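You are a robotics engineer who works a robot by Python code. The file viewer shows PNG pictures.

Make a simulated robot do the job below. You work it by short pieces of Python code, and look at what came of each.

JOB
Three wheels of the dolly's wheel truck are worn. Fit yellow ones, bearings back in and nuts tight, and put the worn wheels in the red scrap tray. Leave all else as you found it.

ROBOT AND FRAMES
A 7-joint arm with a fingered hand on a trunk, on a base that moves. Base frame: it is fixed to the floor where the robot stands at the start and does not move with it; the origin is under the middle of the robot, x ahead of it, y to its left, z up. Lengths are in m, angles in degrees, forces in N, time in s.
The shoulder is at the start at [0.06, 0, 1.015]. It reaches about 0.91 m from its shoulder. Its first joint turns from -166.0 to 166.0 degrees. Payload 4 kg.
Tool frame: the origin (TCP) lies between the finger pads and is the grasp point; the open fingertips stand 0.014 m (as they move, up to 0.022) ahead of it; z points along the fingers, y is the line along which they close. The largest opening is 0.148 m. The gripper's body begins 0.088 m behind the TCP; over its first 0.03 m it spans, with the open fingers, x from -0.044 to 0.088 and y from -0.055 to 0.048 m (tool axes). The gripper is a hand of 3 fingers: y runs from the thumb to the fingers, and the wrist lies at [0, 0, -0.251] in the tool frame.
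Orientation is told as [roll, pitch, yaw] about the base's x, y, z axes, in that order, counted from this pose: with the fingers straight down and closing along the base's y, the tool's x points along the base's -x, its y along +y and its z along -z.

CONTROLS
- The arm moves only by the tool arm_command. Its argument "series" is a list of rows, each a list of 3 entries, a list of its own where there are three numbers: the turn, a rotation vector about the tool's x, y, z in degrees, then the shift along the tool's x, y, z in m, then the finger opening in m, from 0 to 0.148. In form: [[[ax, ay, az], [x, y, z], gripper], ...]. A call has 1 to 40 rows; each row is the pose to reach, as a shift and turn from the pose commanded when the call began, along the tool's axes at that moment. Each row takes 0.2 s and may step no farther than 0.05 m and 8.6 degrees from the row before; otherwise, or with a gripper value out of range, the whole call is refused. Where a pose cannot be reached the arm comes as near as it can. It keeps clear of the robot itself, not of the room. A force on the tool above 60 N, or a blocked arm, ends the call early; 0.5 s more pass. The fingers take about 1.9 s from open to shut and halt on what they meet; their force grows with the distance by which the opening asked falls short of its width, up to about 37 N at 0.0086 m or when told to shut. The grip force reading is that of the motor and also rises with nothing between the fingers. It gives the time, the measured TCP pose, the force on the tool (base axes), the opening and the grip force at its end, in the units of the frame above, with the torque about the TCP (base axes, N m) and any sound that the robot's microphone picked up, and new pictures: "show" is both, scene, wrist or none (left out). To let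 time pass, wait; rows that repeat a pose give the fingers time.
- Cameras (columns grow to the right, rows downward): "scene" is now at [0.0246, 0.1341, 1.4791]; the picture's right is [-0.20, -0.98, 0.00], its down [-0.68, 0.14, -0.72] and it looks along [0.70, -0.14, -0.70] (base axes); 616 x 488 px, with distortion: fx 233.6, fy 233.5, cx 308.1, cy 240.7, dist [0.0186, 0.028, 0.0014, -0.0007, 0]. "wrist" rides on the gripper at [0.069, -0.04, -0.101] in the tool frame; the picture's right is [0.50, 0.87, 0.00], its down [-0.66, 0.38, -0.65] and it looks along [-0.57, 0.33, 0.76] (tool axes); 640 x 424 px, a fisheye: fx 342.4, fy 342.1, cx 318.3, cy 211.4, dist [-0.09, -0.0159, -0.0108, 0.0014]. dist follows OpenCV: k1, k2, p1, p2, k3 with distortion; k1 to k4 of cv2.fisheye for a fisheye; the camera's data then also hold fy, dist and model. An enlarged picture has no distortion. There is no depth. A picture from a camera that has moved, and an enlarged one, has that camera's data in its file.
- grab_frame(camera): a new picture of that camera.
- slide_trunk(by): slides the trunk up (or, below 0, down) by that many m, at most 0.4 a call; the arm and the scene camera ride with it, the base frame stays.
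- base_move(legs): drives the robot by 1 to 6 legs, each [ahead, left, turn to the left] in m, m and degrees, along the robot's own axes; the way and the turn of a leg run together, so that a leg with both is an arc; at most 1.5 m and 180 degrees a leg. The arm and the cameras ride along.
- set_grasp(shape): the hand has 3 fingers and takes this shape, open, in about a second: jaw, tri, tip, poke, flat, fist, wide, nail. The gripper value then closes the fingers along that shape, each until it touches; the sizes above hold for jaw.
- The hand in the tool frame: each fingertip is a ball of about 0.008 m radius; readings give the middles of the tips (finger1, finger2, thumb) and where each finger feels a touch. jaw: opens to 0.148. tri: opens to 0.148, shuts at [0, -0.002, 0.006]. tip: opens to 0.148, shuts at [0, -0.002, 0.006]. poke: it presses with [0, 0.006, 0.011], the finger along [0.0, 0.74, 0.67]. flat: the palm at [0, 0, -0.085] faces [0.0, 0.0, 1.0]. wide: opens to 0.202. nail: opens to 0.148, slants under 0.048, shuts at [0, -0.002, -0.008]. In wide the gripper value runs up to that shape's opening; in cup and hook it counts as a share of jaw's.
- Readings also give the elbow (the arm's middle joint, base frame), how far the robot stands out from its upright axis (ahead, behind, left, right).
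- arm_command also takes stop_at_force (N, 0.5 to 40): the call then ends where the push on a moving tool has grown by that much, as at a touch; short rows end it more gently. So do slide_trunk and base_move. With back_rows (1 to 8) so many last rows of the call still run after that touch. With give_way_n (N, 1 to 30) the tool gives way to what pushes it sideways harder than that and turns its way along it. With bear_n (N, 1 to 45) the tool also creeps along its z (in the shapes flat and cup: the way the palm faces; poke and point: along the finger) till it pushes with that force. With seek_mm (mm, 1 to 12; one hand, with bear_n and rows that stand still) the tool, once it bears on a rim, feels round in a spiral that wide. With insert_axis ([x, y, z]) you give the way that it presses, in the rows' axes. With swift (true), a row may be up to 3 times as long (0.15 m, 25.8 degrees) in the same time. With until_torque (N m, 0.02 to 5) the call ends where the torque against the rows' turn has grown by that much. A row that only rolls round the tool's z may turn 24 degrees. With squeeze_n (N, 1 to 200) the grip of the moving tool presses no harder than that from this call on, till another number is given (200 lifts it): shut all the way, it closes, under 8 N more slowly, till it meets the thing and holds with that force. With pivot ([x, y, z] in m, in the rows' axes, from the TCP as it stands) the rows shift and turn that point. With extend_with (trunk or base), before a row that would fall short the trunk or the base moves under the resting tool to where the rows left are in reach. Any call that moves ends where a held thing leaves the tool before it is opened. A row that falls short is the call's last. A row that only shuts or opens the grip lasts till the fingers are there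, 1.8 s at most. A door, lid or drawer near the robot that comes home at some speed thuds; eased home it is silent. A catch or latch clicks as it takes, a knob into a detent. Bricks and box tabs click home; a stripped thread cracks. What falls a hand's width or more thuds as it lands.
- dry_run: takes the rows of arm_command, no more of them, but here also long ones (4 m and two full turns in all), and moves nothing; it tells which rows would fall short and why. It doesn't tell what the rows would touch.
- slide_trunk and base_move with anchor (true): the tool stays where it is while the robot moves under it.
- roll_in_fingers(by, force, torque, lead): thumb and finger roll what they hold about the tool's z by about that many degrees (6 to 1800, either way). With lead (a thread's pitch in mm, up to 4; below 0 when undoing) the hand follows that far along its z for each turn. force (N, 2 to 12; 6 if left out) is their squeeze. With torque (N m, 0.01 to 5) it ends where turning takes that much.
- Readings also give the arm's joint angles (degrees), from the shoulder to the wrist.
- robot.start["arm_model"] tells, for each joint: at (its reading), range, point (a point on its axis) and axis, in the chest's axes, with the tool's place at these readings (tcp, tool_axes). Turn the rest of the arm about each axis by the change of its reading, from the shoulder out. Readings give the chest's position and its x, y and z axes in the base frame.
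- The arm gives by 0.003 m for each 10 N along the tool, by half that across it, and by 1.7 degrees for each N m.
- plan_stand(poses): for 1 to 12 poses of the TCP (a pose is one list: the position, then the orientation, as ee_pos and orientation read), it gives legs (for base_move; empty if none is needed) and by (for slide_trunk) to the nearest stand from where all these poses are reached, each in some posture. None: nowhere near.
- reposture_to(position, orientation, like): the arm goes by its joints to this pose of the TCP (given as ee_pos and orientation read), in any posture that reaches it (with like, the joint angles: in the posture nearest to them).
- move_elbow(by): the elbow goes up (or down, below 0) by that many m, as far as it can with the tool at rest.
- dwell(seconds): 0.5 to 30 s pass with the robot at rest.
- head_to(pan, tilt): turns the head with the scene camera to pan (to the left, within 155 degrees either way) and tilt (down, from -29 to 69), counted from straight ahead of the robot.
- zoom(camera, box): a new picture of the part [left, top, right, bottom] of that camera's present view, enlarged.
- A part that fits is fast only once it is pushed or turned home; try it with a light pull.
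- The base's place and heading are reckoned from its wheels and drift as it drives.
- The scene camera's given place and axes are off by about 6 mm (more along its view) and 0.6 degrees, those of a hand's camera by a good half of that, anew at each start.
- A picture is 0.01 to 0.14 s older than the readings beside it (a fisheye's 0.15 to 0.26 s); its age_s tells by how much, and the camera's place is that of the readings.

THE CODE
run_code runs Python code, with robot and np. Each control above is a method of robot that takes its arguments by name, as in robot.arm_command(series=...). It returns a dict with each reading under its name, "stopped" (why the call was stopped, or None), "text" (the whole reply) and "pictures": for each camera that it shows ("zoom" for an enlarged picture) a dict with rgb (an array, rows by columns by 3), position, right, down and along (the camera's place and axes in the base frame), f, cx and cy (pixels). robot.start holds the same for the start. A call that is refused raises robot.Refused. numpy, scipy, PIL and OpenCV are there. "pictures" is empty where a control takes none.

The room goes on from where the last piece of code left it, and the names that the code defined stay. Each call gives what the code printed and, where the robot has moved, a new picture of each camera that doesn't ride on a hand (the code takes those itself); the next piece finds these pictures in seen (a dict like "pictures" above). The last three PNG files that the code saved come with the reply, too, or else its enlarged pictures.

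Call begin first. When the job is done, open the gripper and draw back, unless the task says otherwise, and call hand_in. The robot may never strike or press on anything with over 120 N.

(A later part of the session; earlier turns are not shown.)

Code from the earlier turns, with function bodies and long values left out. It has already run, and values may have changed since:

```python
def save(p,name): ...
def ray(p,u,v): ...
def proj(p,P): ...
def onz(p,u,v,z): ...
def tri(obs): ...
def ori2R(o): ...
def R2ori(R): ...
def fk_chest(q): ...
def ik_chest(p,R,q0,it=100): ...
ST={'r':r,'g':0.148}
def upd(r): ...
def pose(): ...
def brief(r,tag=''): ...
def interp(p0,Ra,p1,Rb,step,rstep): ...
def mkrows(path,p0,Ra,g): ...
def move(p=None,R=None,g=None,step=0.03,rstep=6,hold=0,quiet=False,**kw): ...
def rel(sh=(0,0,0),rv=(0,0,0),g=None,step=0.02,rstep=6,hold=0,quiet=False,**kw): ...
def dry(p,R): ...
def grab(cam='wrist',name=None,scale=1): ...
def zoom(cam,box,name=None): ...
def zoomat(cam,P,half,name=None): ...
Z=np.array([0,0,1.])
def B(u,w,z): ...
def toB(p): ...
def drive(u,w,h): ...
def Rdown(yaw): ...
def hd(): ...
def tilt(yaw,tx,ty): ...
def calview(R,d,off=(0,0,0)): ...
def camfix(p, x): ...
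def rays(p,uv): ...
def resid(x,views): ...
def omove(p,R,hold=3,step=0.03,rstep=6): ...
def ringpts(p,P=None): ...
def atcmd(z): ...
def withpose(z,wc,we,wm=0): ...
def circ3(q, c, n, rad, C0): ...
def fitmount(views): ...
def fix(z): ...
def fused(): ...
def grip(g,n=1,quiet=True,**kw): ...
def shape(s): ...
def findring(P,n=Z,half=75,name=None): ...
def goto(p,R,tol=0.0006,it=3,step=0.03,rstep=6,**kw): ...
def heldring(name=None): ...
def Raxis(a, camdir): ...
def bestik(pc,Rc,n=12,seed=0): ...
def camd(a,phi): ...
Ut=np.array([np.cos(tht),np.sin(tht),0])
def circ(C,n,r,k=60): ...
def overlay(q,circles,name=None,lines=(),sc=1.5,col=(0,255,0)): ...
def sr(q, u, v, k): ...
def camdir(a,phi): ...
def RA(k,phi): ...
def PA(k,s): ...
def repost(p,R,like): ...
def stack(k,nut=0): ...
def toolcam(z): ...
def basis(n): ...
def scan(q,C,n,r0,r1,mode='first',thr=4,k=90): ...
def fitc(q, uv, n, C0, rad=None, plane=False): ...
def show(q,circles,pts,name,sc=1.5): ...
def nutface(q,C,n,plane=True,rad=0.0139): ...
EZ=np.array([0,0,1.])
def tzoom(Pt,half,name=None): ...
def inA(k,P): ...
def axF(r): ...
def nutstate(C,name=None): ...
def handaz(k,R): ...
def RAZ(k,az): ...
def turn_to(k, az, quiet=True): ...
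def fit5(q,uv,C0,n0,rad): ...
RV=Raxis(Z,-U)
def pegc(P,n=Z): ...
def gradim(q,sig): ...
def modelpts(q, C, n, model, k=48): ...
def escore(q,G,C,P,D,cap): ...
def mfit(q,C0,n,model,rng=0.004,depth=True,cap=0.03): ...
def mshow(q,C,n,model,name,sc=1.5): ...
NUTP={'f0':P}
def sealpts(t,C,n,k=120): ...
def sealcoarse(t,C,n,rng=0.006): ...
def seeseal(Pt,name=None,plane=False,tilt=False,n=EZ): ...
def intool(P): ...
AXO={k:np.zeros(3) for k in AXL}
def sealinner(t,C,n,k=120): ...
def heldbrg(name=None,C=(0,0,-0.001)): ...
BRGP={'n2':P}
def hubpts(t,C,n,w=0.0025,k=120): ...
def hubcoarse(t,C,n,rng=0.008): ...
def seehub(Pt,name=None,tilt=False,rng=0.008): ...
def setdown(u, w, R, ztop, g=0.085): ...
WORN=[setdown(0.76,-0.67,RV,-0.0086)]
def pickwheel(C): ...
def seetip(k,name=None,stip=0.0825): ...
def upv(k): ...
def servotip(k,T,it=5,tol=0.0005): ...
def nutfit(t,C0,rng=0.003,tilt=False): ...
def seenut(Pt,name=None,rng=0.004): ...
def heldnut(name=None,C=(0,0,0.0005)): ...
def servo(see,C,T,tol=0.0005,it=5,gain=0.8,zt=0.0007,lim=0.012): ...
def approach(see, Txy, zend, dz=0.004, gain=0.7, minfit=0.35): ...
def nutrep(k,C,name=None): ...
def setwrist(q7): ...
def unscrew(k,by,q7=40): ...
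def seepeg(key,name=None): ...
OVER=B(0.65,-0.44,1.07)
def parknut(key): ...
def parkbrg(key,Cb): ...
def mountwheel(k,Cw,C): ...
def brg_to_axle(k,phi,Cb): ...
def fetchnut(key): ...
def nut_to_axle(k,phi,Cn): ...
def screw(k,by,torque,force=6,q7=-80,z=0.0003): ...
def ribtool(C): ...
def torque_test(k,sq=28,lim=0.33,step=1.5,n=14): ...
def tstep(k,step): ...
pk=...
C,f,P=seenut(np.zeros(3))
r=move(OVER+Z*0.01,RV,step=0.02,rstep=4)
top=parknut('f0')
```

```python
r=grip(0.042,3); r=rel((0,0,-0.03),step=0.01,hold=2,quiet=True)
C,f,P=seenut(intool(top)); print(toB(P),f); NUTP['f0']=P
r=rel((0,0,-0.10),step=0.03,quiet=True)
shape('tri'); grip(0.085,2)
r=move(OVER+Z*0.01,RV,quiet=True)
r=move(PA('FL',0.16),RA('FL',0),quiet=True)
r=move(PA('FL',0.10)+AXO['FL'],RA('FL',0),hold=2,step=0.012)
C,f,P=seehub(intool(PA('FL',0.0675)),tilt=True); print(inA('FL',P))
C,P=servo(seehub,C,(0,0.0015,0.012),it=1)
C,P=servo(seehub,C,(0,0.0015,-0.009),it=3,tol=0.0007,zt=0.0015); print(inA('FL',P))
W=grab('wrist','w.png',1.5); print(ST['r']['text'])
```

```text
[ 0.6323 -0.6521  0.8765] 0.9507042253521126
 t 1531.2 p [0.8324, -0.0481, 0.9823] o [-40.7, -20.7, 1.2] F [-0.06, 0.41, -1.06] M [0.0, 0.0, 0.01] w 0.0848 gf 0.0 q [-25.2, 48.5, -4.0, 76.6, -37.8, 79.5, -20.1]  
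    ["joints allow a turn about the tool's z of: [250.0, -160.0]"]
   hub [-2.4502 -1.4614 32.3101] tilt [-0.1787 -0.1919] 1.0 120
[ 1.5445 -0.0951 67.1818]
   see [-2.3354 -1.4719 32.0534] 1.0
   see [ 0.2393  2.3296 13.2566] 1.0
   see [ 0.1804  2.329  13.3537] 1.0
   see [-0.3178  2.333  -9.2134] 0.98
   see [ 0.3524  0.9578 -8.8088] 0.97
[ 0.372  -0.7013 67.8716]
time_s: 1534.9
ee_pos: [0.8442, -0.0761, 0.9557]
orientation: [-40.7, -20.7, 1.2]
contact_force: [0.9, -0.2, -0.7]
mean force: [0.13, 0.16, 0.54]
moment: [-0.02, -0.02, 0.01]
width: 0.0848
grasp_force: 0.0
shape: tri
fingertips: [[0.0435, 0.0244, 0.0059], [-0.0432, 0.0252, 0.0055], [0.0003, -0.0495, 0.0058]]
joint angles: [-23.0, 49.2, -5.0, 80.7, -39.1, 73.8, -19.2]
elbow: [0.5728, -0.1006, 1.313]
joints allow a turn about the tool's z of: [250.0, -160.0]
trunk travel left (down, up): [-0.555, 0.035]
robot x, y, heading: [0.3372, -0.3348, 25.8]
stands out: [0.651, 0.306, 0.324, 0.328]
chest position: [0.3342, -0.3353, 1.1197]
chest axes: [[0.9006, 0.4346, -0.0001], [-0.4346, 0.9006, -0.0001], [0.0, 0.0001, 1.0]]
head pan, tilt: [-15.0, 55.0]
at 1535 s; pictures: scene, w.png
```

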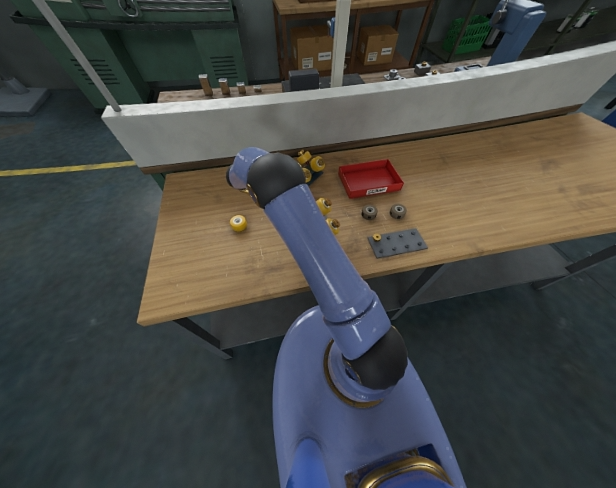

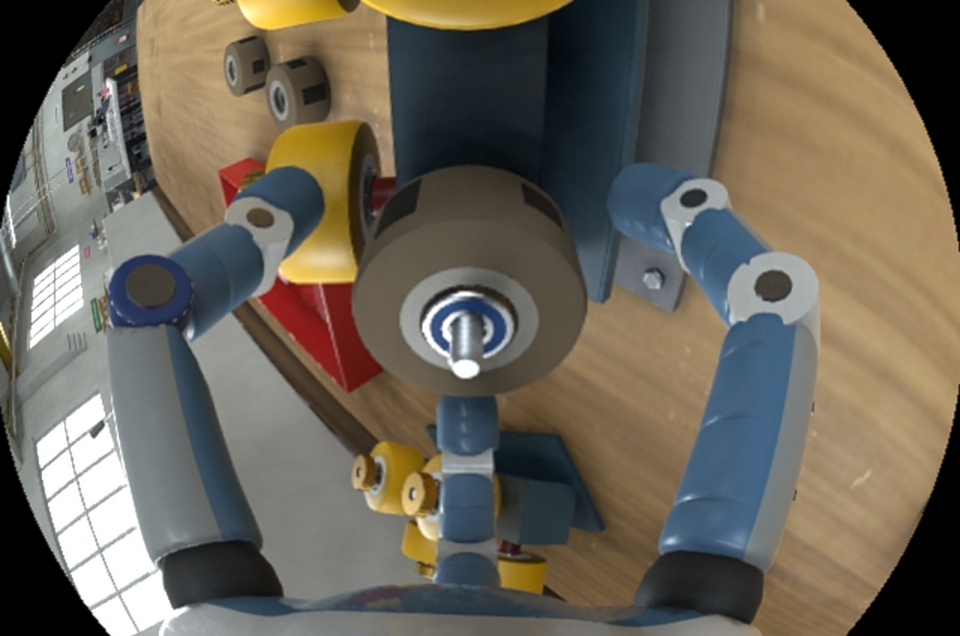

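```python
r=grip(0.0,4,quiet=False,squeeze_n=12); print(axF(r)[0])
for i in range(3):
    r=rel((0,0,-0.007),step=0.002,hold=2,stop_at_force=8,quiet=True); print(axF(r)[0]); assert not r['stopped']
r=rel((0,0,-0.033),step=0.003,hold=1,stop_at_force=8); assert not r['stopped']
r=rel((0,0,-0.04),step=0.012,hold=2)
Cw,f,P=seehub(C,'z1.png',tilt=True,rng=0.003); Cs,f,P=seeseal(Cw-EZ*0.002,tilt=True)
C,f,P=seeseal(intool(PA('FL',0.040)),'z2.png',plane=True); print(C*1000,f,inA('FL',P))
r=move(OVER+Z*0.015,RV,step=0.02,rstep=4,quiet=True)
r=move(B(0.63,-0.75,1.04),RV,step=0.025,quiet=True)
print(dry(B(0.625,-0.895,0.875),RV)[:40])
WORN.append(setdown(0.625,-0.895,RV,Cw[2]))
```

```text
t 1537.1 p [0.8454, -0.0771, 0.9554] o [-40.7, -20.7, 1.2] F [-0.23, -0.51, 0.05] M [-0.01, 0.02, 0.0] w 0.0524 gf 12.1 q [-23.0, 49.2, -5.0, 80.8, -39.2, 73.7, -19.2]  
    ['touch: [[0.0256, 0.016, 0.0062], [-0.0263, 0.0164, 0.0066], [-0.0003, -0.0278, 0.0056]]', "joints allow a turn about the tool's z of: [250.0, -160.0]"]
   tips [[0.0317, 0.0184, 0.0055], [-0.0313, 0.0171, 0.0058], [0.0003, -0.0332, 0.0068]]
[ 0.2074 -0.4689  0.2294]
[-0.6302 -2.6188  1.6783]
[ 0.7952 -0.372   0.9334]
[0.1482 0.5169 0.1724]
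 t 1544.0 p [0.8316, -0.0423, 0.9935] o [-40.7, -20.6, 1.2] F [0.7, -0.1, -0.8] M [-0.03, 0.01, 0.01] w 0.0523 gf 11.7 q [-25.6, 48.1, -3.9, 75.2, -37.5, 81.1, -21.0]  
    ['touch: [[0.026, 0.0163, 0.0056], [-0.0259, 0.015, 0.006], [0.0003, -0.0271, 0.0062]]', "joints allow a turn about the tool's z of: [250.0, -160.0]"]
 t 1545.3 p [0.8176, -0.016, 1.0213] o [-40.7, -20.6, 1.2] F [0.05, 0.33, -0.46] M [-0.03, -0.01, -0.02] w 0.0523 gf 11.7 q [-27.8, 48.0, -3.2, 69.8, -36.5, 87.1, -22.4]  
    ['touch: [[0.026, 0.0162, 0.0059], [-0.0267, 0.0165, 0.0058], [-0.0001, -0.0283, 0.0064]]', "joints allow a turn about the tool's z of: [250.0, -160.0]"]
   hub [ 0.2586  1.7432 -9.5499] tilt [-0.0586  0.042 ] 1.0 120
   seal [ -0.1424   2.4482 -10.8059] tilt [0.0059 0.1017] 1.0 120
   r 9.274089283735693 100
[ -0.9604   0.5826 111.855 ] 1.0 [ 0.4694 -0.1017 40.0015]
every row is in reach
fingertips at the 
 t 1556.5 p [0.9214, -0.5893, 0.8719] o [-0.3, -0.1, -7.4] F [0.5, -0.2, 1.0] M [0.05, 0.03, -0.06] w 0.0521 gf 12.7 q [49.1, 58.9, -8.7, 63.5, 8.6, 57.9, -115.1] STOP stopped in row 8: the force on the tool changed by as much as was asked; the commanded pose now lies on the row's line, as far along as the tool got
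    ['touch: [[0.0249, 0.0161, 0.0059], [-0.0262, 0.0158, 0.0059], [-0.0006, -0.0268, 0.0059]]', "joints allow a turn about the tool's z of: [310.0, -80.0]", "stopped in row 8: the force on the tool changed by as much as was asked; the commanded pose now lies on the row's line, as far along as the tool got"]
   hub [ 0.2523  2.451  61.0107] tilt [0.1453 0.3468] 1.0 120
[ 0.6268 -0.8945  0.8812]
at 1559 s; pictures: scene, z1.png, z2.png
```

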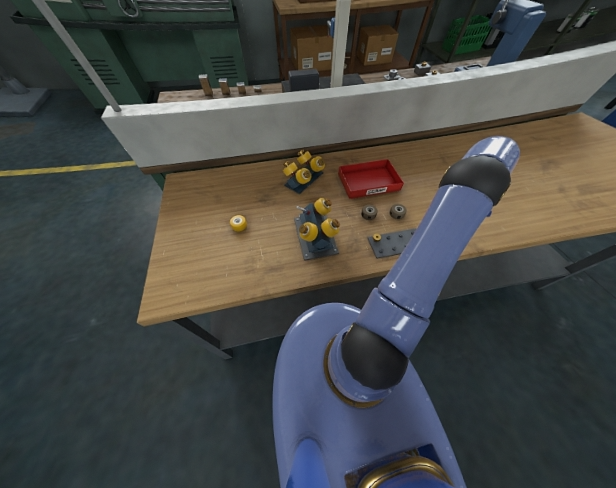

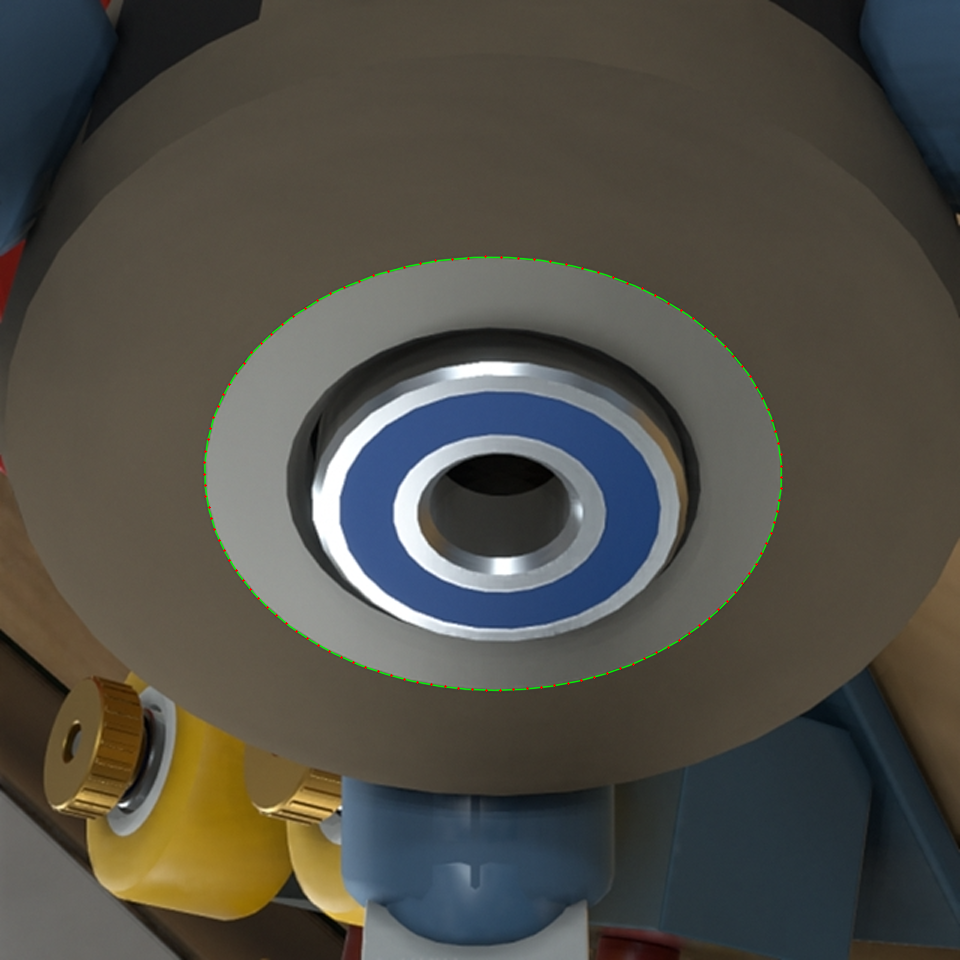

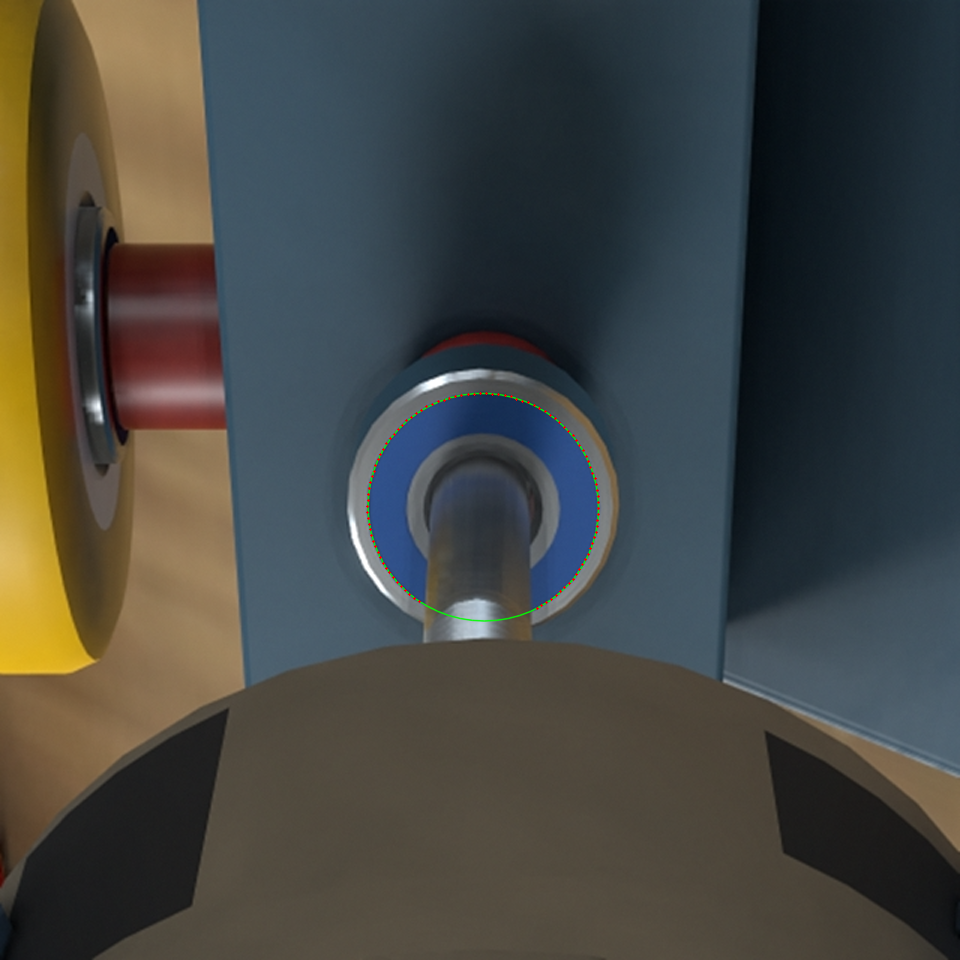

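```python
shape('nail'); grip(0.030,3)
Pb=WORN[-1]+Z*0.0023
r=move(Pb+Z*0.025,RV,hold=2,step=0.012,quiet=True)
C,P=servo(seeseal,intool(Pb),(0.0004,0.0002,0.010),it=1)
C,P=servo(seeseal,C,(0.0004,0.0002,0.004),it=4,zt=0.002,tol=0.0006)
r=rel((0,0,0.010),step=0.001,stop_at_force=2.5)
r=grip(0.030,5,quiet=False,bear_n=3); print(axF(r)[0])
C,f,P=seeseal(np.array([0,0,-0.001])); print(C*1000,f,toB(P)); assert np.linalg.norm(C[:2])<0.002 and C[2]<0
r=grip(0.0,8,quiet=False,bear_n=3,squeeze_n=5); print(axF(r)[0])
r=rel((0,0,-0.009),step=0.003,hold=1)
Cb,nb=heldbrg('z1.png')
```

```text
see [ 0.9694  0.7175 26.1391] 1.0
   see [ 0.1038  0.3842 10.0872] 0.97
   see [ 0.1078  0.3795 10.0828] 0.97
   see [0.5579 0.4426 3.7955] 0.88
 t 1568.6 p [0.9201, -0.5859, 0.8805] o [0.1, 0.0, -7.3] F [-0.5, -1.0, 1.3] M [-0.02, -0.02, 0.02] w 0.0318 gf 0.0 q [49.5, 58.0, -7.8, 63.4, 7.8, 59.2, -114.6] STOP stopped in row 8: the force on the tool changed by as much as was asked; the commanded pose now lies on the row's line, as far along as the tool got
    ['touch: [-, -, [0.0007, -0.0231, -0.0013]]', "joints allow a turn about the tool's z of: [310.0, -80.0]", "stopped in row 8: the force on the tool changed by as much as was asked; the commanded pose now lies on the row's line, as far along as the tool got"]
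 t 1569.7 p [0.92, -0.5862, 0.8806] o [0.1, 0.1, -7.2] F [-0.17, -0.31, 2.52] M [-0.05, 0.01, 0.0] w 0.0308 gf 0.2 q [49.5, 58.0, -7.8, 63.4, 7.8, 59.1, -114.6]  
    ['touch: [-, -, [-0.0001, -0.0213, -0.0006]]', "joints allow a turn about the tool's z of: [310.0, -80.0]"]
   tips [[0.0207, 0.0113, -0.0089], [-0.0202, 0.0109, -0.0079], [-0.0002, -0.0236, -0.0078]]
[ 0.1342 -0.3245 -2.5203]
[-0.4744  0.3742 -1.2681] 0.9083333333333333 [ 0.6266 -0.8935  0.882 ]
 t 1571.7 p [0.9209, -0.5857, 0.8809] o [0.2, 0.1, -7.2] F [0.14, 0.05, 2.61] M [-0.03, 0.0, 0.0] w 0.0184 gf 5.2 q [49.5, 58.1, -7.8, 63.3, 7.8, 59.1, -114.6]  
    ['touch: [[0.0113, 0.0047, -0.0022], [-0.0107, 0.0052, -0.0023], [-0.0006, -0.0129, -0.0024]]', "joints allow a turn about the tool's z of: [310.0, -80.0]"]
   tips [[0.0138, 0.0084, -0.0088], [-0.0138, 0.0081, -0.0091], [0.0003, -0.0174, -0.0096]]
[-0.1281  0.0763 -2.61  ]
 t 1572.6 p [0.9189, -0.586, 0.8883] o [0.2, 0.1, -7.3] F [0.6, 0.0, -1.3] M [-0.01, 0.02, 0.04] w 0.0183 gf 5.3 q [49.5, 57.3, -7.8, 63.3, 7.7, 59.9, -114.5]  
    ['touch: [[0.0103, 0.004, -0.0024], [-0.0102, 0.0041, -0.0025], [-0.0002, -0.0116, -0.0018]]', "joints allow a turn about the tool's z of: [310.0, -80.0]"]
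held brg [ 0.2887 -0.7315 -2.636 ] tilt [ 0.4775 -0.0074] 0.74 rin 6.129
at 1573 s; pictures: scene, z1.png
```

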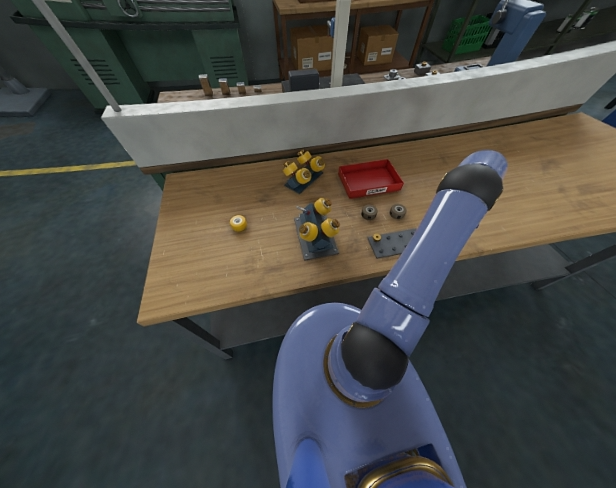

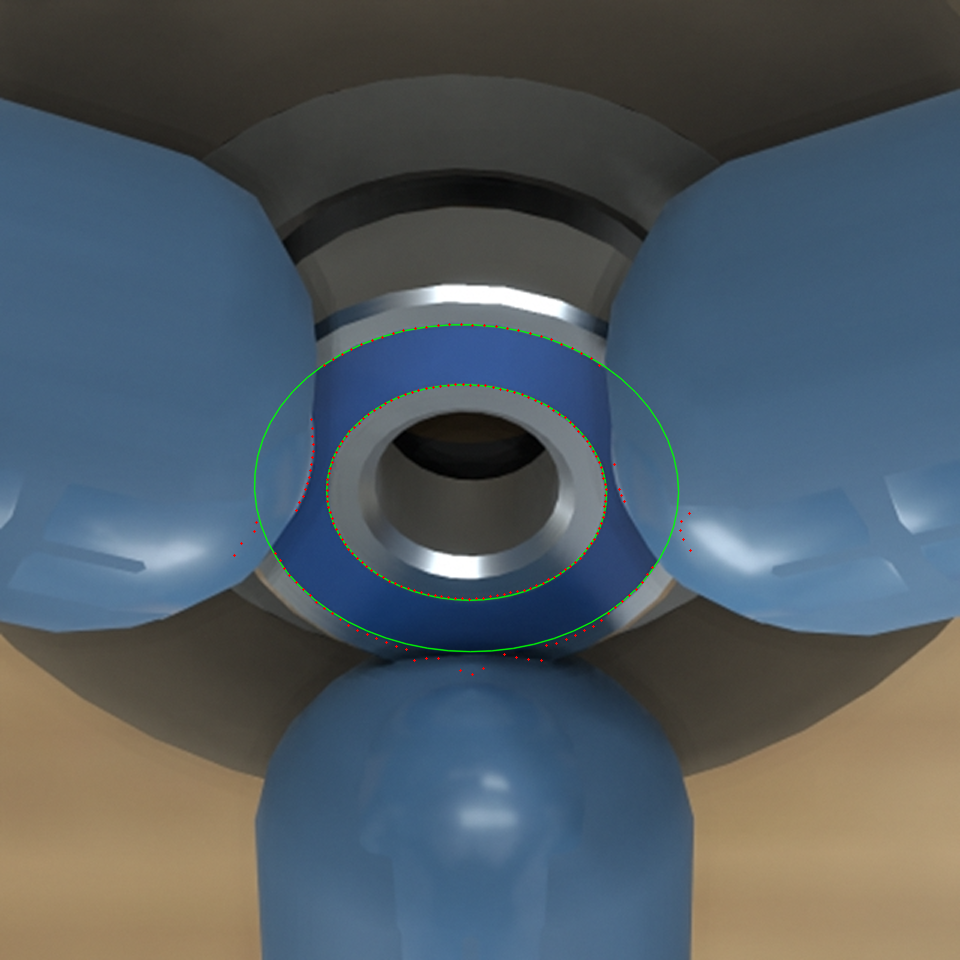

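```python
top=parkbrg('n2',Cb)
```

```text
held brg [ 0.2091 -0.7775 -2.5287] tilt [0.3972 0.2528] 0.75 rin 6.132
   appr [ 1.7898 -1.5436 43.8611] err [ 1.5807 -0.7661] 0.65
   appr [ 0.5437 -0.2476 39.7591] err [0.3345 0.5299] 0.64
   appr [ 0.1796  0.4582 35.8725] err [-0.0295  1.2357] 0.65
   appr [ 0.5495  0.5191 31.8253] err [0.3404 1.2966] 0.64
   appr [ 0.7969 -0.7019 28.7689] err [0.5878 0.0756] 0.62
 t 1583.6 p [0.8268, -0.4728, 0.8672] o [0.0, 0.3, -7.9] F [-0.3, 0.7, 0.1] M [0.0, -0.01, -0.01] w 0.0183 gf 5.0 q [41.3, 40.1, -6.4, 103.1, 6.5, 37.4, -107.8] STOP stopped in row 10: the force on the tool changed by as much as was asked; the commanded pose now lies on the row's line, as far along as the tool got
    ['touch: [[0.0104, 0.0043, -0.0016], [-0.0088, 0.0047, -0.0013], [0.0003, -0.0124, -0.0025]]', "joints allow a turn about the tool's z of: [320.0, -120.0]", "stopped in row 10: the force on the tool changed by as much as was asked; the commanded pose now lies on the row's line, as far along as the tool got"]
held brg [ 0.0567 -0.8526 -2.9151] tilt [ 0.5355 -0.7668] 0.76 rin 6.137
brg top [ 0.5834 -0.7534  0.8705] [ 0.3939  0.6521 -0.0979]
at 1584 s; pictures: scene, z1.png
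```

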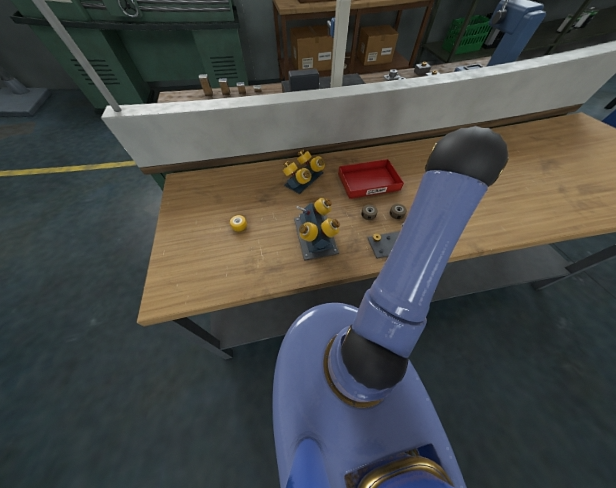

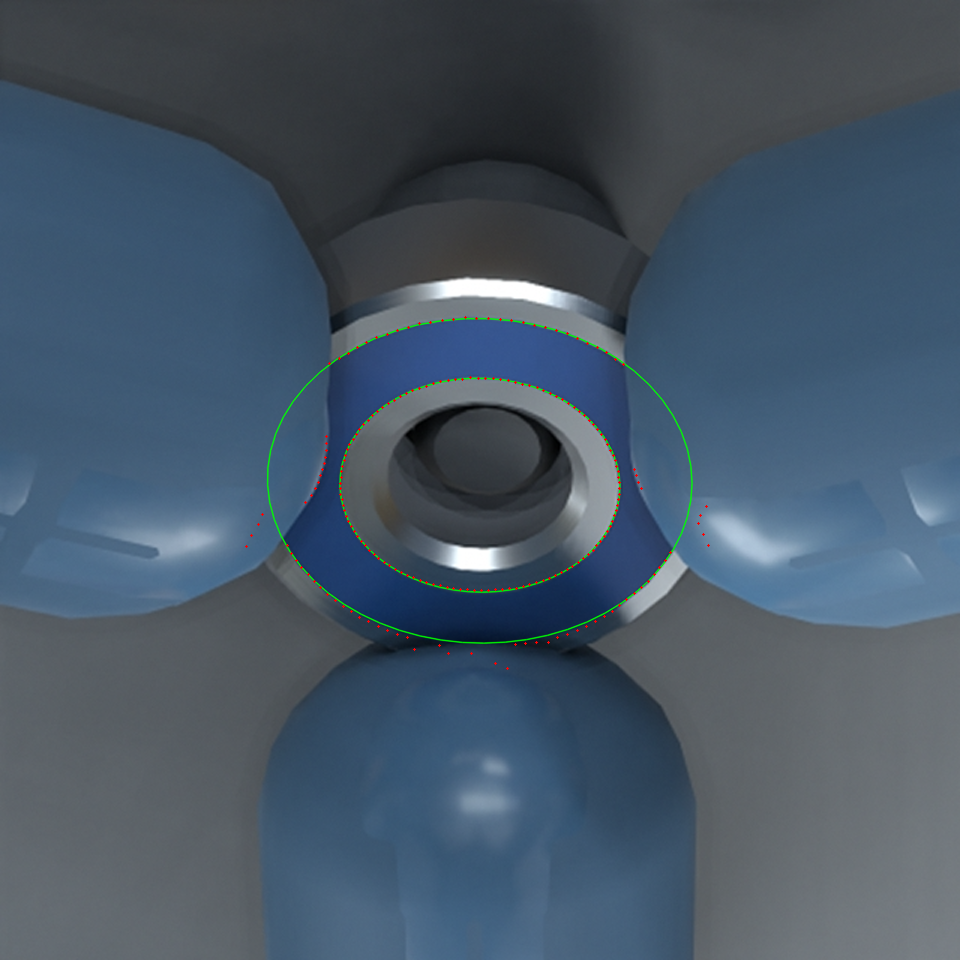

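```python
r=grip(0.030,3); r=rel((0,0,-0.02),step=0.007,hold=2,quiet=True)
C,f,P=seeseal(np.array([0,0,0.018]),tilt=True); print(toB(P)); BRGP['n2']=P
r=rel((0,0,-0.10),step=0.03,quiet=True)
shape('tri'); grip(0.085,2)
r=move(B(0.62,-0.64,1.08),RV,quiet=True)
r=move(B(0.66,-0.30,1.08),RV,quiet=True)
r=move(B(0.72,-0.17,1.01),RV,quiet=True)
print(dry(B(0.808,-0.153,0.94),RV)[:60])
r=move(B(0.808,-0.153,0.94),RV,hold=2)
C,f,P=seehub(intool(B(0.808,-0.153,0.882)),tilt=True,rng=0.012); print(toB(P),f)
Cw=pickwheel(C)
r=move(B(0.73,-0.20,1.03),RV,quiet=True)
r=move(PA('FL',0.18),RA('FL',0),rstep=5)
r=move(PA('FL',0.165)+AXO['FL'],RA('FL',0),step=0.007,hold=2)
Cw,f,P=seehub(Cw,tilt=True,rng=0.003)
C,f,P=seeseal(intool(PA('FL',0.040)),'z1.png',plane=True); print(C*1000,f,inA('FL',P))
```

```text
seal [-0.7434 -2.0864 18.3245] tilt [-0.4804  0.2724] 1.0 120
[ 0.5847 -0.7526  0.8695]
every row is in reach
fingertips at the last pose, as now be
 t 1597.7 p [0.8059, 0.166, 0.9418] o [0.2, 0.2, -8.1] F [0.9, 0.43, 0.39] M [0.01, -0.03, -0.04] w 0.0851 gf 0.1 q [-18.2, 60.7, 11.5, 47.2, -10.1, 72.7, -29.4]  
    ["joints allow a turn about the tool's z of: [220.0, -150.0]"]
   hub [ 0.3914  3.6732 57.9281] tilt [-0.5012  0.0086] 1.0 120
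[ 0.8096 -0.1504  0.8832] 1.0
   see [ 0.527   3.5879 57.6026] 1.0
   see [-1.8372  1.9612 20.0396] 1.0
   see [-1.8511  1.9547 20.0798] 1.0
   see [-0.8542  1.0696 -8.7015] 0.99
 t 1603.8 p [0.8041, 0.1691, 0.8724] o [0.3, 0.1, -8.0] F [0.13, -0.19, -0.02] M [0.01, 0.01, -0.03] w 0.0531 gf 14.0 q [-18.6, 66.2, 10.9, 48.8, -10.6, 65.5, -28.9]  
    ['touch: [[0.0249, 0.0152, 0.0055], [-0.0257, 0.0161, 0.0054], [-0.0003, -0.0286, 0.0067]]', "joints allow a turn about the tool's z of: [220.0, -160.0]"]
   tips [[0.03, 0.0165, 0.0055], [-0.0313, 0.0179, 0.0055], [0.0, -0.0335, 0.0057]]
   hub [-0.4866  1.5154 -9.0555] tilt [-0.2126 -0.5681] 1.0 120
 t 1608.8 p [0.8136, 0.0032, 1.0411] o [-40.7, -20.8, 0.7] F [0.2, 0.2, -1.3] M [0.01, 0.0, 0.05] w 0.0534 gf 13.9 q [-28.7, 49.5, -2.5, 63.1, -36.1, 92.4, -23.7]  
    ['touch: [[0.0251, 0.0167, 0.0062], [-0.0263, 0.016, 0.0056], [0.0009, -0.0288, 0.0054]]', "joints allow a turn about the tool's z of: [240.0, -160.0]"]
 t 1609.8 p [0.8142, -0.0068, 1.0306] o [-40.7, -20.7, 1.3] F [0.18, -0.44, -1.15] M [0.01, -0.06, -0.03] w 0.0536 gf 13.8 q [-28.3, 48.2, -2.6, 67.7, -36.5, 89.2, -22.6]  
    ['touch: [[0.0256, 0.0163, 0.0066], [-0.0253, 0.0177, 0.0066], [-0.0005, -0.0279, 0.0052]]', "joints allow a turn about the tool's z of: [250.0, -160.0]"]
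   hub [-0.4324  1.9298 -9.1755] tilt [-0.069  -0.5654] 1.0 120
   r 9.266392122489663 100
[ -1.8735   0.4155 125.5259] 1.0 [ 1.7672 -0.0397 40.0069]
at 1610 s; pictures: scene, z1.png
```

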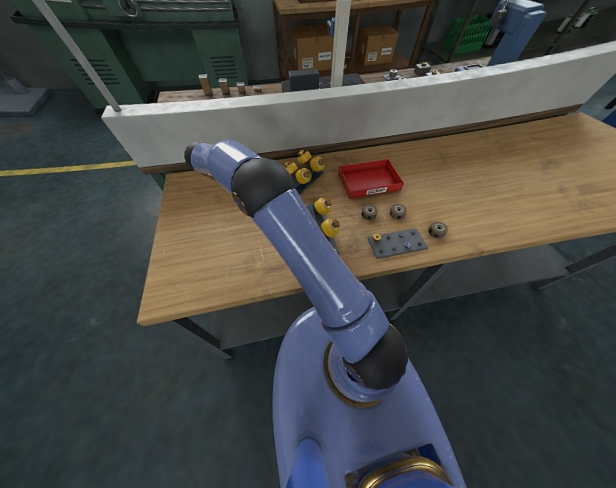

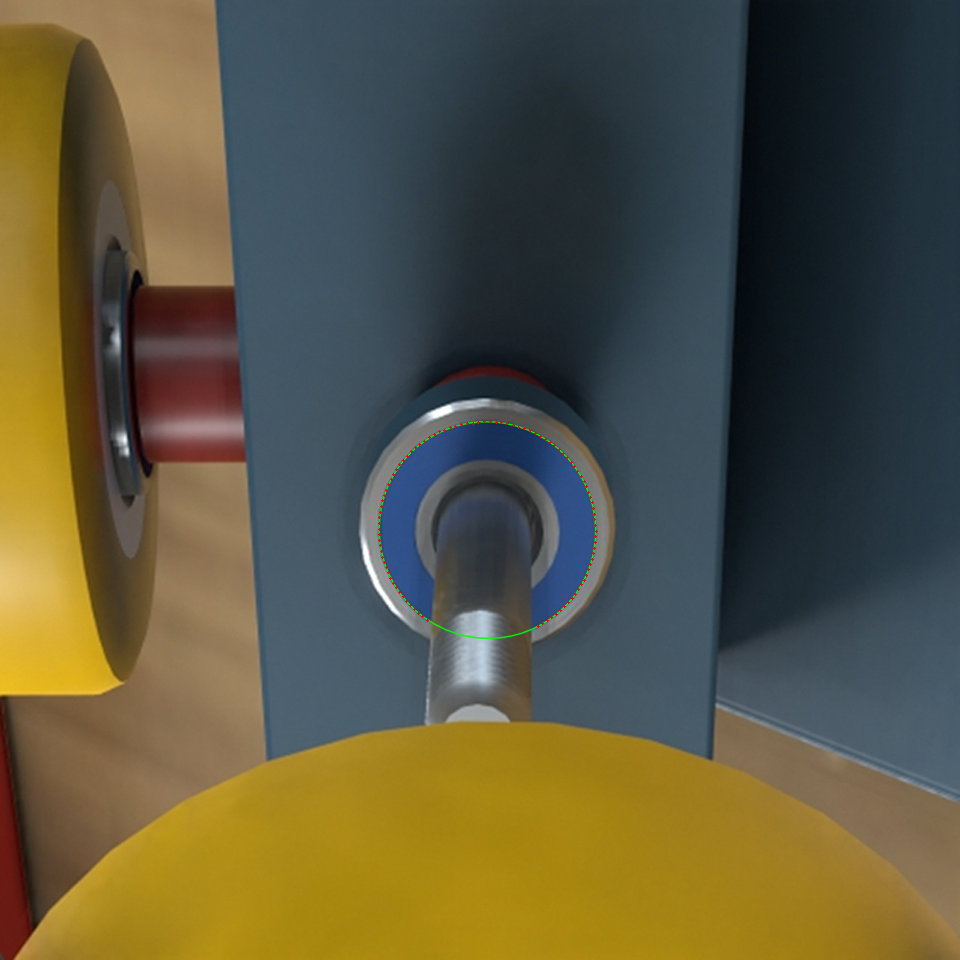

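```python
AXO['FL']=Ut*0.001+upv('FL')*0.0002
sw=mountwheel('FL',Cw,C)
```

```text
r 9.255874126053223 100
err [ 0.7875 -0.2853]
 t 1615.4 p [0.8413, -0.0694, 0.964] o [-40.6, -20.7, 1.2] F [0.14, -0.13, -0.81] M [0.0, 0.0, -0.03] w 0.0533 gf 13.7 q [-23.5, 48.7, -4.6, 79.9, -38.9, 75.4, -19.4]  
    ['touch: [[0.0252, 0.016, 0.0064], [-0.0266, 0.017, 0.0064], [0.0003, -0.0279, 0.0057]]', "joints allow a turn about the tool's z of: [250.0, -160.0]"]
   hub [-0.5031  2.052  -9.1303] tilt [-0.0521 -0.4181] 1.0 120
[ 0.9767 -0.1846 79.4314]
tip [  0.104    1.3074 -12.2   ] 0.9985440467179657 [ 0.0699  0.1674 82.4974]
tip [ -0.4522   1.0326 -13.4736] 0.9976632837182713 [ 0.975   0.3228 82.4997]
 t 1620.1 p [0.8439, -0.0769, 0.9555] o [-40.7, -20.8, 1.2] F [0.0, 0.6, 1.4] M [0.0, 0.0, 0.03] w 0.0541 gf 13.7 q [-22.9, 49.0, -4.9, 81.2, -39.4, 73.6, -18.9] STOP stopped in row 14: the force on the tool changed by as much as was asked; the commanded pose now lies on the row's line, as far along as the tool got
    ['touch: [[0.0251, 0.0164, 0.0056], [-0.0264, 0.0168, 0.0042], [0.0003, -0.0289, 0.0061]]', "joints allow a turn about the tool's z of: [250.0, -160.0]", "stopped in row 14: the force on the tool changed by as much as was asked; the commanded pose now lies on the row's line, as far along as the tool got"]
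[-0.5089 -0.3957 -1.38  ]
   hub [-0.3486  1.8804 -9.5006] tilt [-0.3444 -0.0511] 0.98 114
[ 0.8394  0.2506 67.2044]
tip [ -0.538    1.3707 -24.7954] 0.9582004249698781
at 1620 s; pictures: scene, z1.png
```

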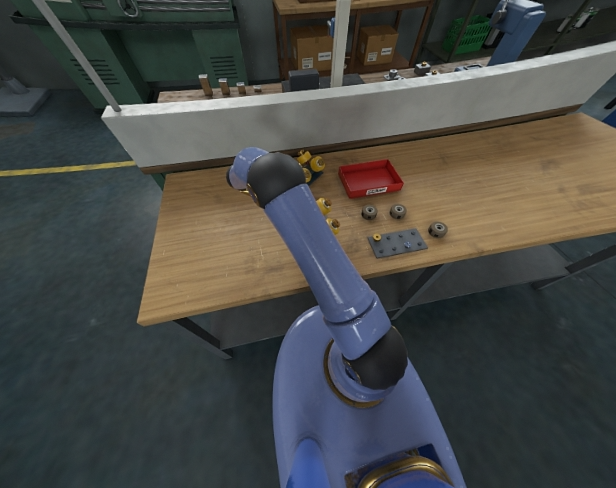

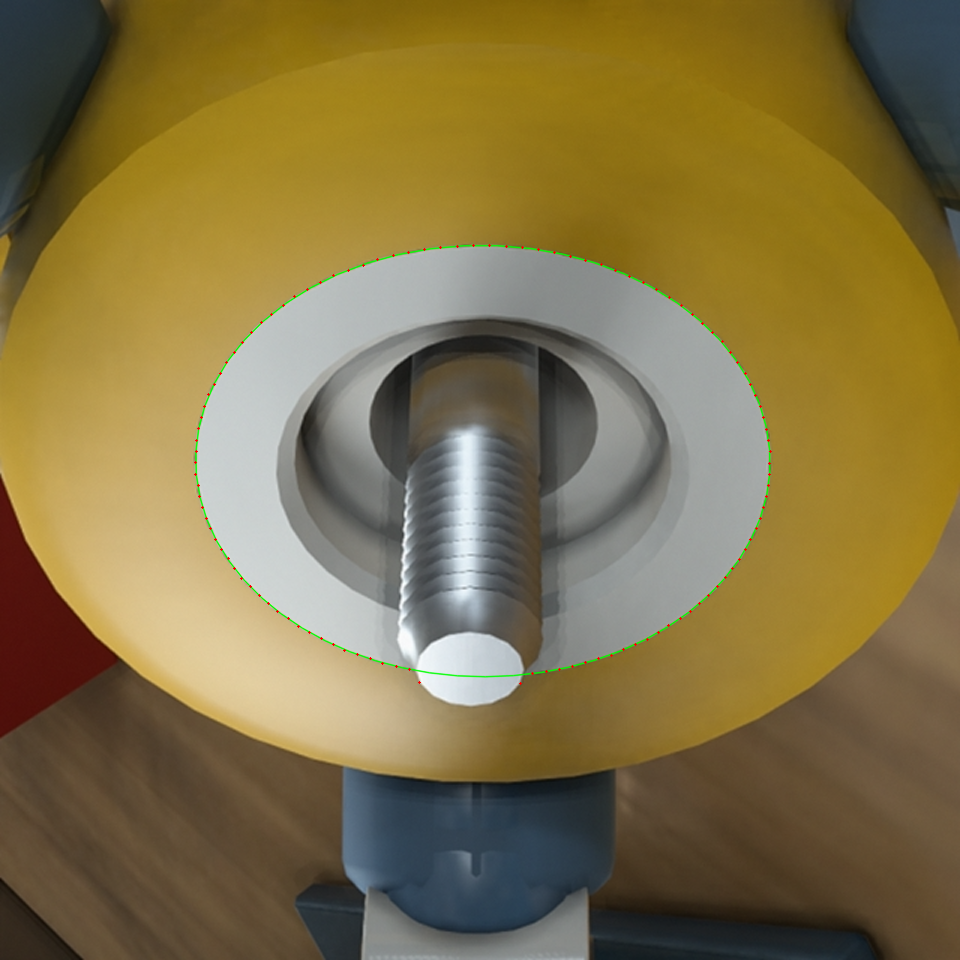

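```python
r=grip(0.08,3); r=rel((0,0,-0.045),step=0.01,hold=2,quiet=True)
C,f,P=seehub(intool(PA('FL',0.0675)),tilt=True); print(inA('FL',P))
r=rel((0,0,-0.05),step=0.02,quiet=True)
shape('tip'); grip(0.034,3)
r=move(OVER,RV,quiet=True)
r=move(BRGP['n2']+Z*0.12,RV,quiet=True)
r=move(BRGP['n2']+Z*0.028,RV,hold=2,step=0.015,quiet=True)
C,P=servo(seeseal,intool(BRGP['n2']),(0.0,0.0,0.014),it=1)
C,P=servo(seeseal,C,(0.0,0.0,0.003),it=5,zt=0.0005,tol=0.0006)
r=grip(0.0,8,quiet=False,squeeze_n=5); print(axF(r)[0])
r=rel((0,0,-0.012),step=0.002,hold=1)
Cb,nb=heldbrg(None,C); assert abs(Cb[2]-0.003)<0.0015 and np.linalg.norm(nb[:2])<0.07
Cb=brg_to_axle('FL',30,Cb)
```

```text
hub [-0.2157  4.4061 35.9568] tilt [-0.8006 -1.5388] 1.0 120
[ 0.5235 -1.0181 66.0913]
   see [ 2.303  -0.7425 29.3033] 1.0
   see [-2.0098 -0.3943 14.207 ] 0.95
   see [-2.0022 -0.3918 14.1961] 0.93
   see [0.2034 0.1411 1.9752] 1.0
   see [-0.8055  0.5062  2.3248] 1.0
   see [0.427  0.1526 3.1355] 1.0
 t 1641.3 p [0.8275, -0.4733, 0.8746] o [-0.5, -0.1, -7.2] F [-0.2, -0.08, 0.13] M [-0.01, 0.02, 0.06] w 0.0174 gf 4.8 q [41.0, 39.3, -6.8, 103.2, 6.4, 37.7, -108.4]  
    ['touch: [[0.01, 0.0055, 0.0067], [-0.0087, 0.0057, 0.0063], [0.0013, -0.0103, 0.0057]]', "joints allow a turn about the tool's z of: [320.0, -120.0]"]
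   tips [[0.0162, 0.0088, 0.006], [-0.0135, 0.0093, 0.0053], [0.0005, -0.0159, 0.0055]]
[ 0.1882 -0.1056 -0.1294]
 t 1643.0 p [0.8268, -0.4733, 0.885] o [-0.5, -0.1, -7.2] F [0.7, 1.0, -1.0] M [-0.02, -0.01, 0.01] w 0.017 gf 4.9 q [40.9, 38.0, -6.9, 103.0, 6.2, 39.2, -108.1]  
    ['touch: [[0.0094, 0.0054, 0.006], [-0.0096, 0.0058, 0.005], [0.0006, -0.0097, 0.0055]]', "joints allow a turn about the tool's z of: [320.0, -120.0]"]
held brg [0.4883 1.0208 3.3786] tilt [-0.7375  0.2591] 1.0 rin 6.164
 t 1652.0 p [0.8254, -0.0305, 1.007] o [-45.0, -0.2, 23.4] F [0.06, 0.01, -0.35] M [0.03, 0.0, -0.02] w 0.0193 gf 5.3 q [-22.2, 48.1, 4.0, 72.8, -41.9, 86.0, -48.7]  
    ['touch: [[0.009, 0.0072, 0.0046], [-0.0104, 0.0061, 0.0054], [0.0001, -0.0101, 0.0051]]', "joints allow a turn about the tool's z of: [280.0, -130.0]"]
held brg [0.0358 1.2248 2.7534] tilt [-1.1898  0.6059] 1.0 rin 6.145
   appr [-0.6691  0.8956 47.2123] err [-0.5595 -0.4032] 0.74
   appr [ 1.0246  0.381  42.396 ] err [ 1.1341 -0.9178] 0.7
   appr [ 1.0849  1.6463 38.7656] err [1.1945 0.3474] 0.68
   appr [-0.9616  0.88   34.19  ] err [-0.852  -0.4188] 0.68
 t 1660.6 p [0.8374, -0.0601, 0.9743] o [-45.2, -0.2, 23.2] F [-0.5, 1.4, 2.2] M [-0.02, -0.04, 0.0] w 0.0183 gf 5.1 q [-19.7, 48.5, 2.8, 78.4, -43.2, 79.6, -47.0] STOP stopped in row 18: the force on the tool changed by as much as was asked; the commanded pose now lies on the row's line, as far along as the tool got
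    ['touch: [[0.0091, 0.006, 0.006], [-0.0106, 0.0064, 0.0058], [0.0016, -0.0125, 0.0088]]', "joints allow a turn about the tool's z of: [280.0, -130.0]", "stopped in row 18: the force on the tool changed by as much as was asked; the commanded pose now lies on the row's line, as far along as the tool got"]
[-0.0996 -0.5153 -2.6028] [ 0.2121  1.7959 83.5366]
held brg [-0.396   1.01    2.9194] tilt [0.0873 1.1584] 1.0 rin 6.155
at 1661 s; pictures: scene, z1.png
```

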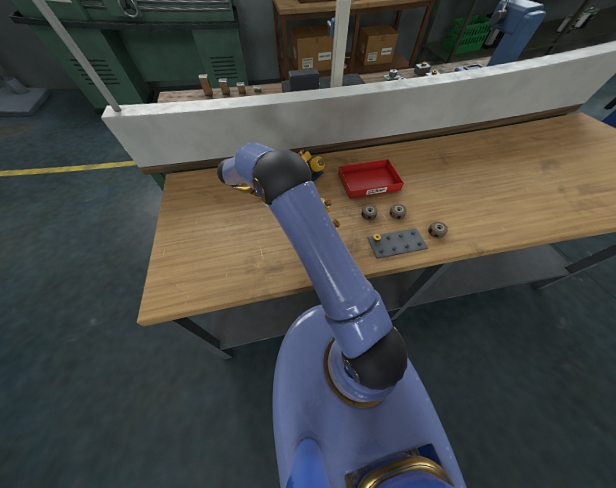

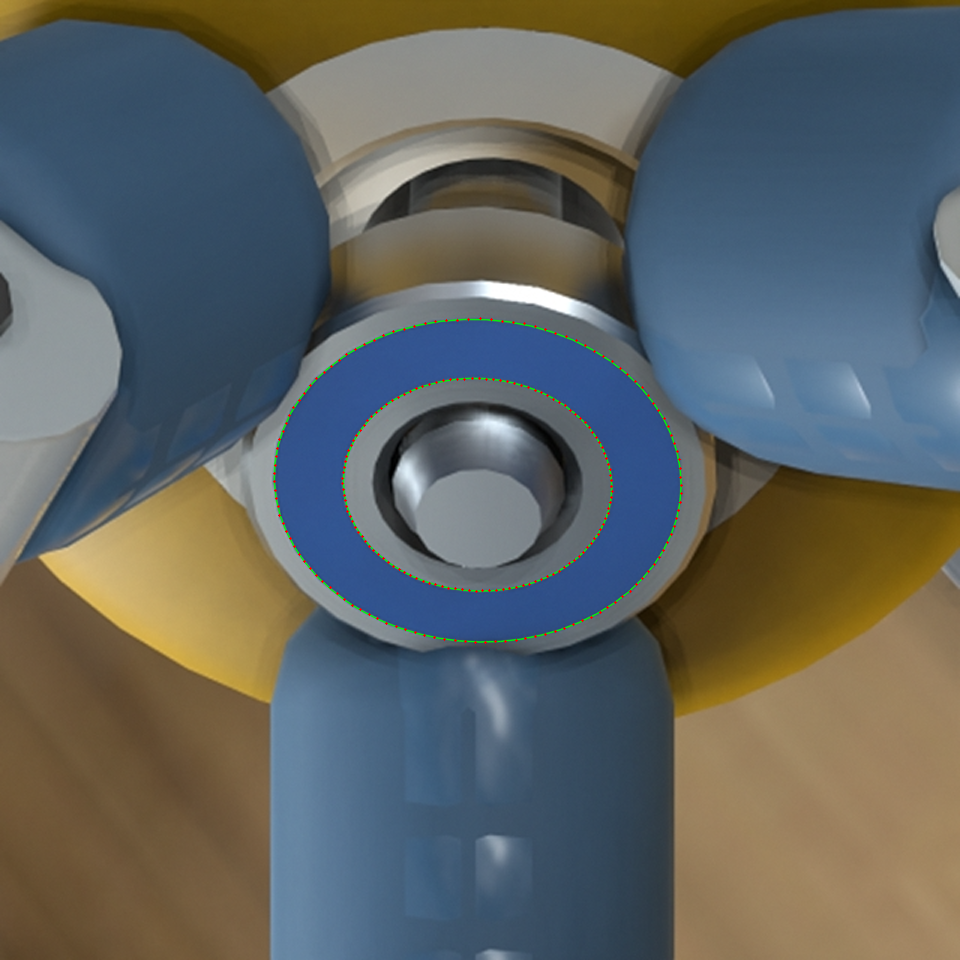

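```python
r=grip(0.030,6,quiet=False)
C,f,P=seeseal(np.array([0,0,0.012]),tilt=True); print(C*1000,f,inA('FL',P))
r=rel((0,0,-0.02),step=0.006,hold=2,quiet=True)
Ch,f,Ph=seehub(intool(PA('FL',0.0675)),tilt=True); Cs,f,Ps=seeseal(intool(PA('FL',0.0695)),'z1.png',tilt=True); print(inA('FL',Ph),inA('FL',Ps))
```

```text
t 1662.8 p [0.8373, -0.0601, 0.9741] o [-45.1, -0.3, 23.3] F [-0.1, 0.93, 0.71] M [-0.01, -0.03, 0.0] w 0.0315 gf 0.1 q [-19.7, 48.5, 2.9, 78.4, -43.2, 79.5, -47.0]  
    ["joints allow a turn about the tool's z of: [280.0, -130.0]"]
   tips [[0.0182, 0.0105, 0.0044], [-0.0204, 0.0104, 0.006], [-0.0006, -0.0227, 0.0043]]
   seal [-0.9551  1.508  14.0509] tilt [-0.3634  0.2385] 1.0 101
[-0.9551  1.508  14.0509] 1.0 [ 1.1422  0.175  69.3633]
   hub [-1.0811  1.0419 34.1791] tilt [ 0.0427 -0.3638] 1.0 89
   seal [-1.6051  0.9068 33.0047] tilt [-0.1958  0.2174] 1.0 101
[ 0.5461 -0.5313 66.6695] [ 1.0663 -0.3948 67.8455]
at 1664 s; pictures: scene, z1.png
```

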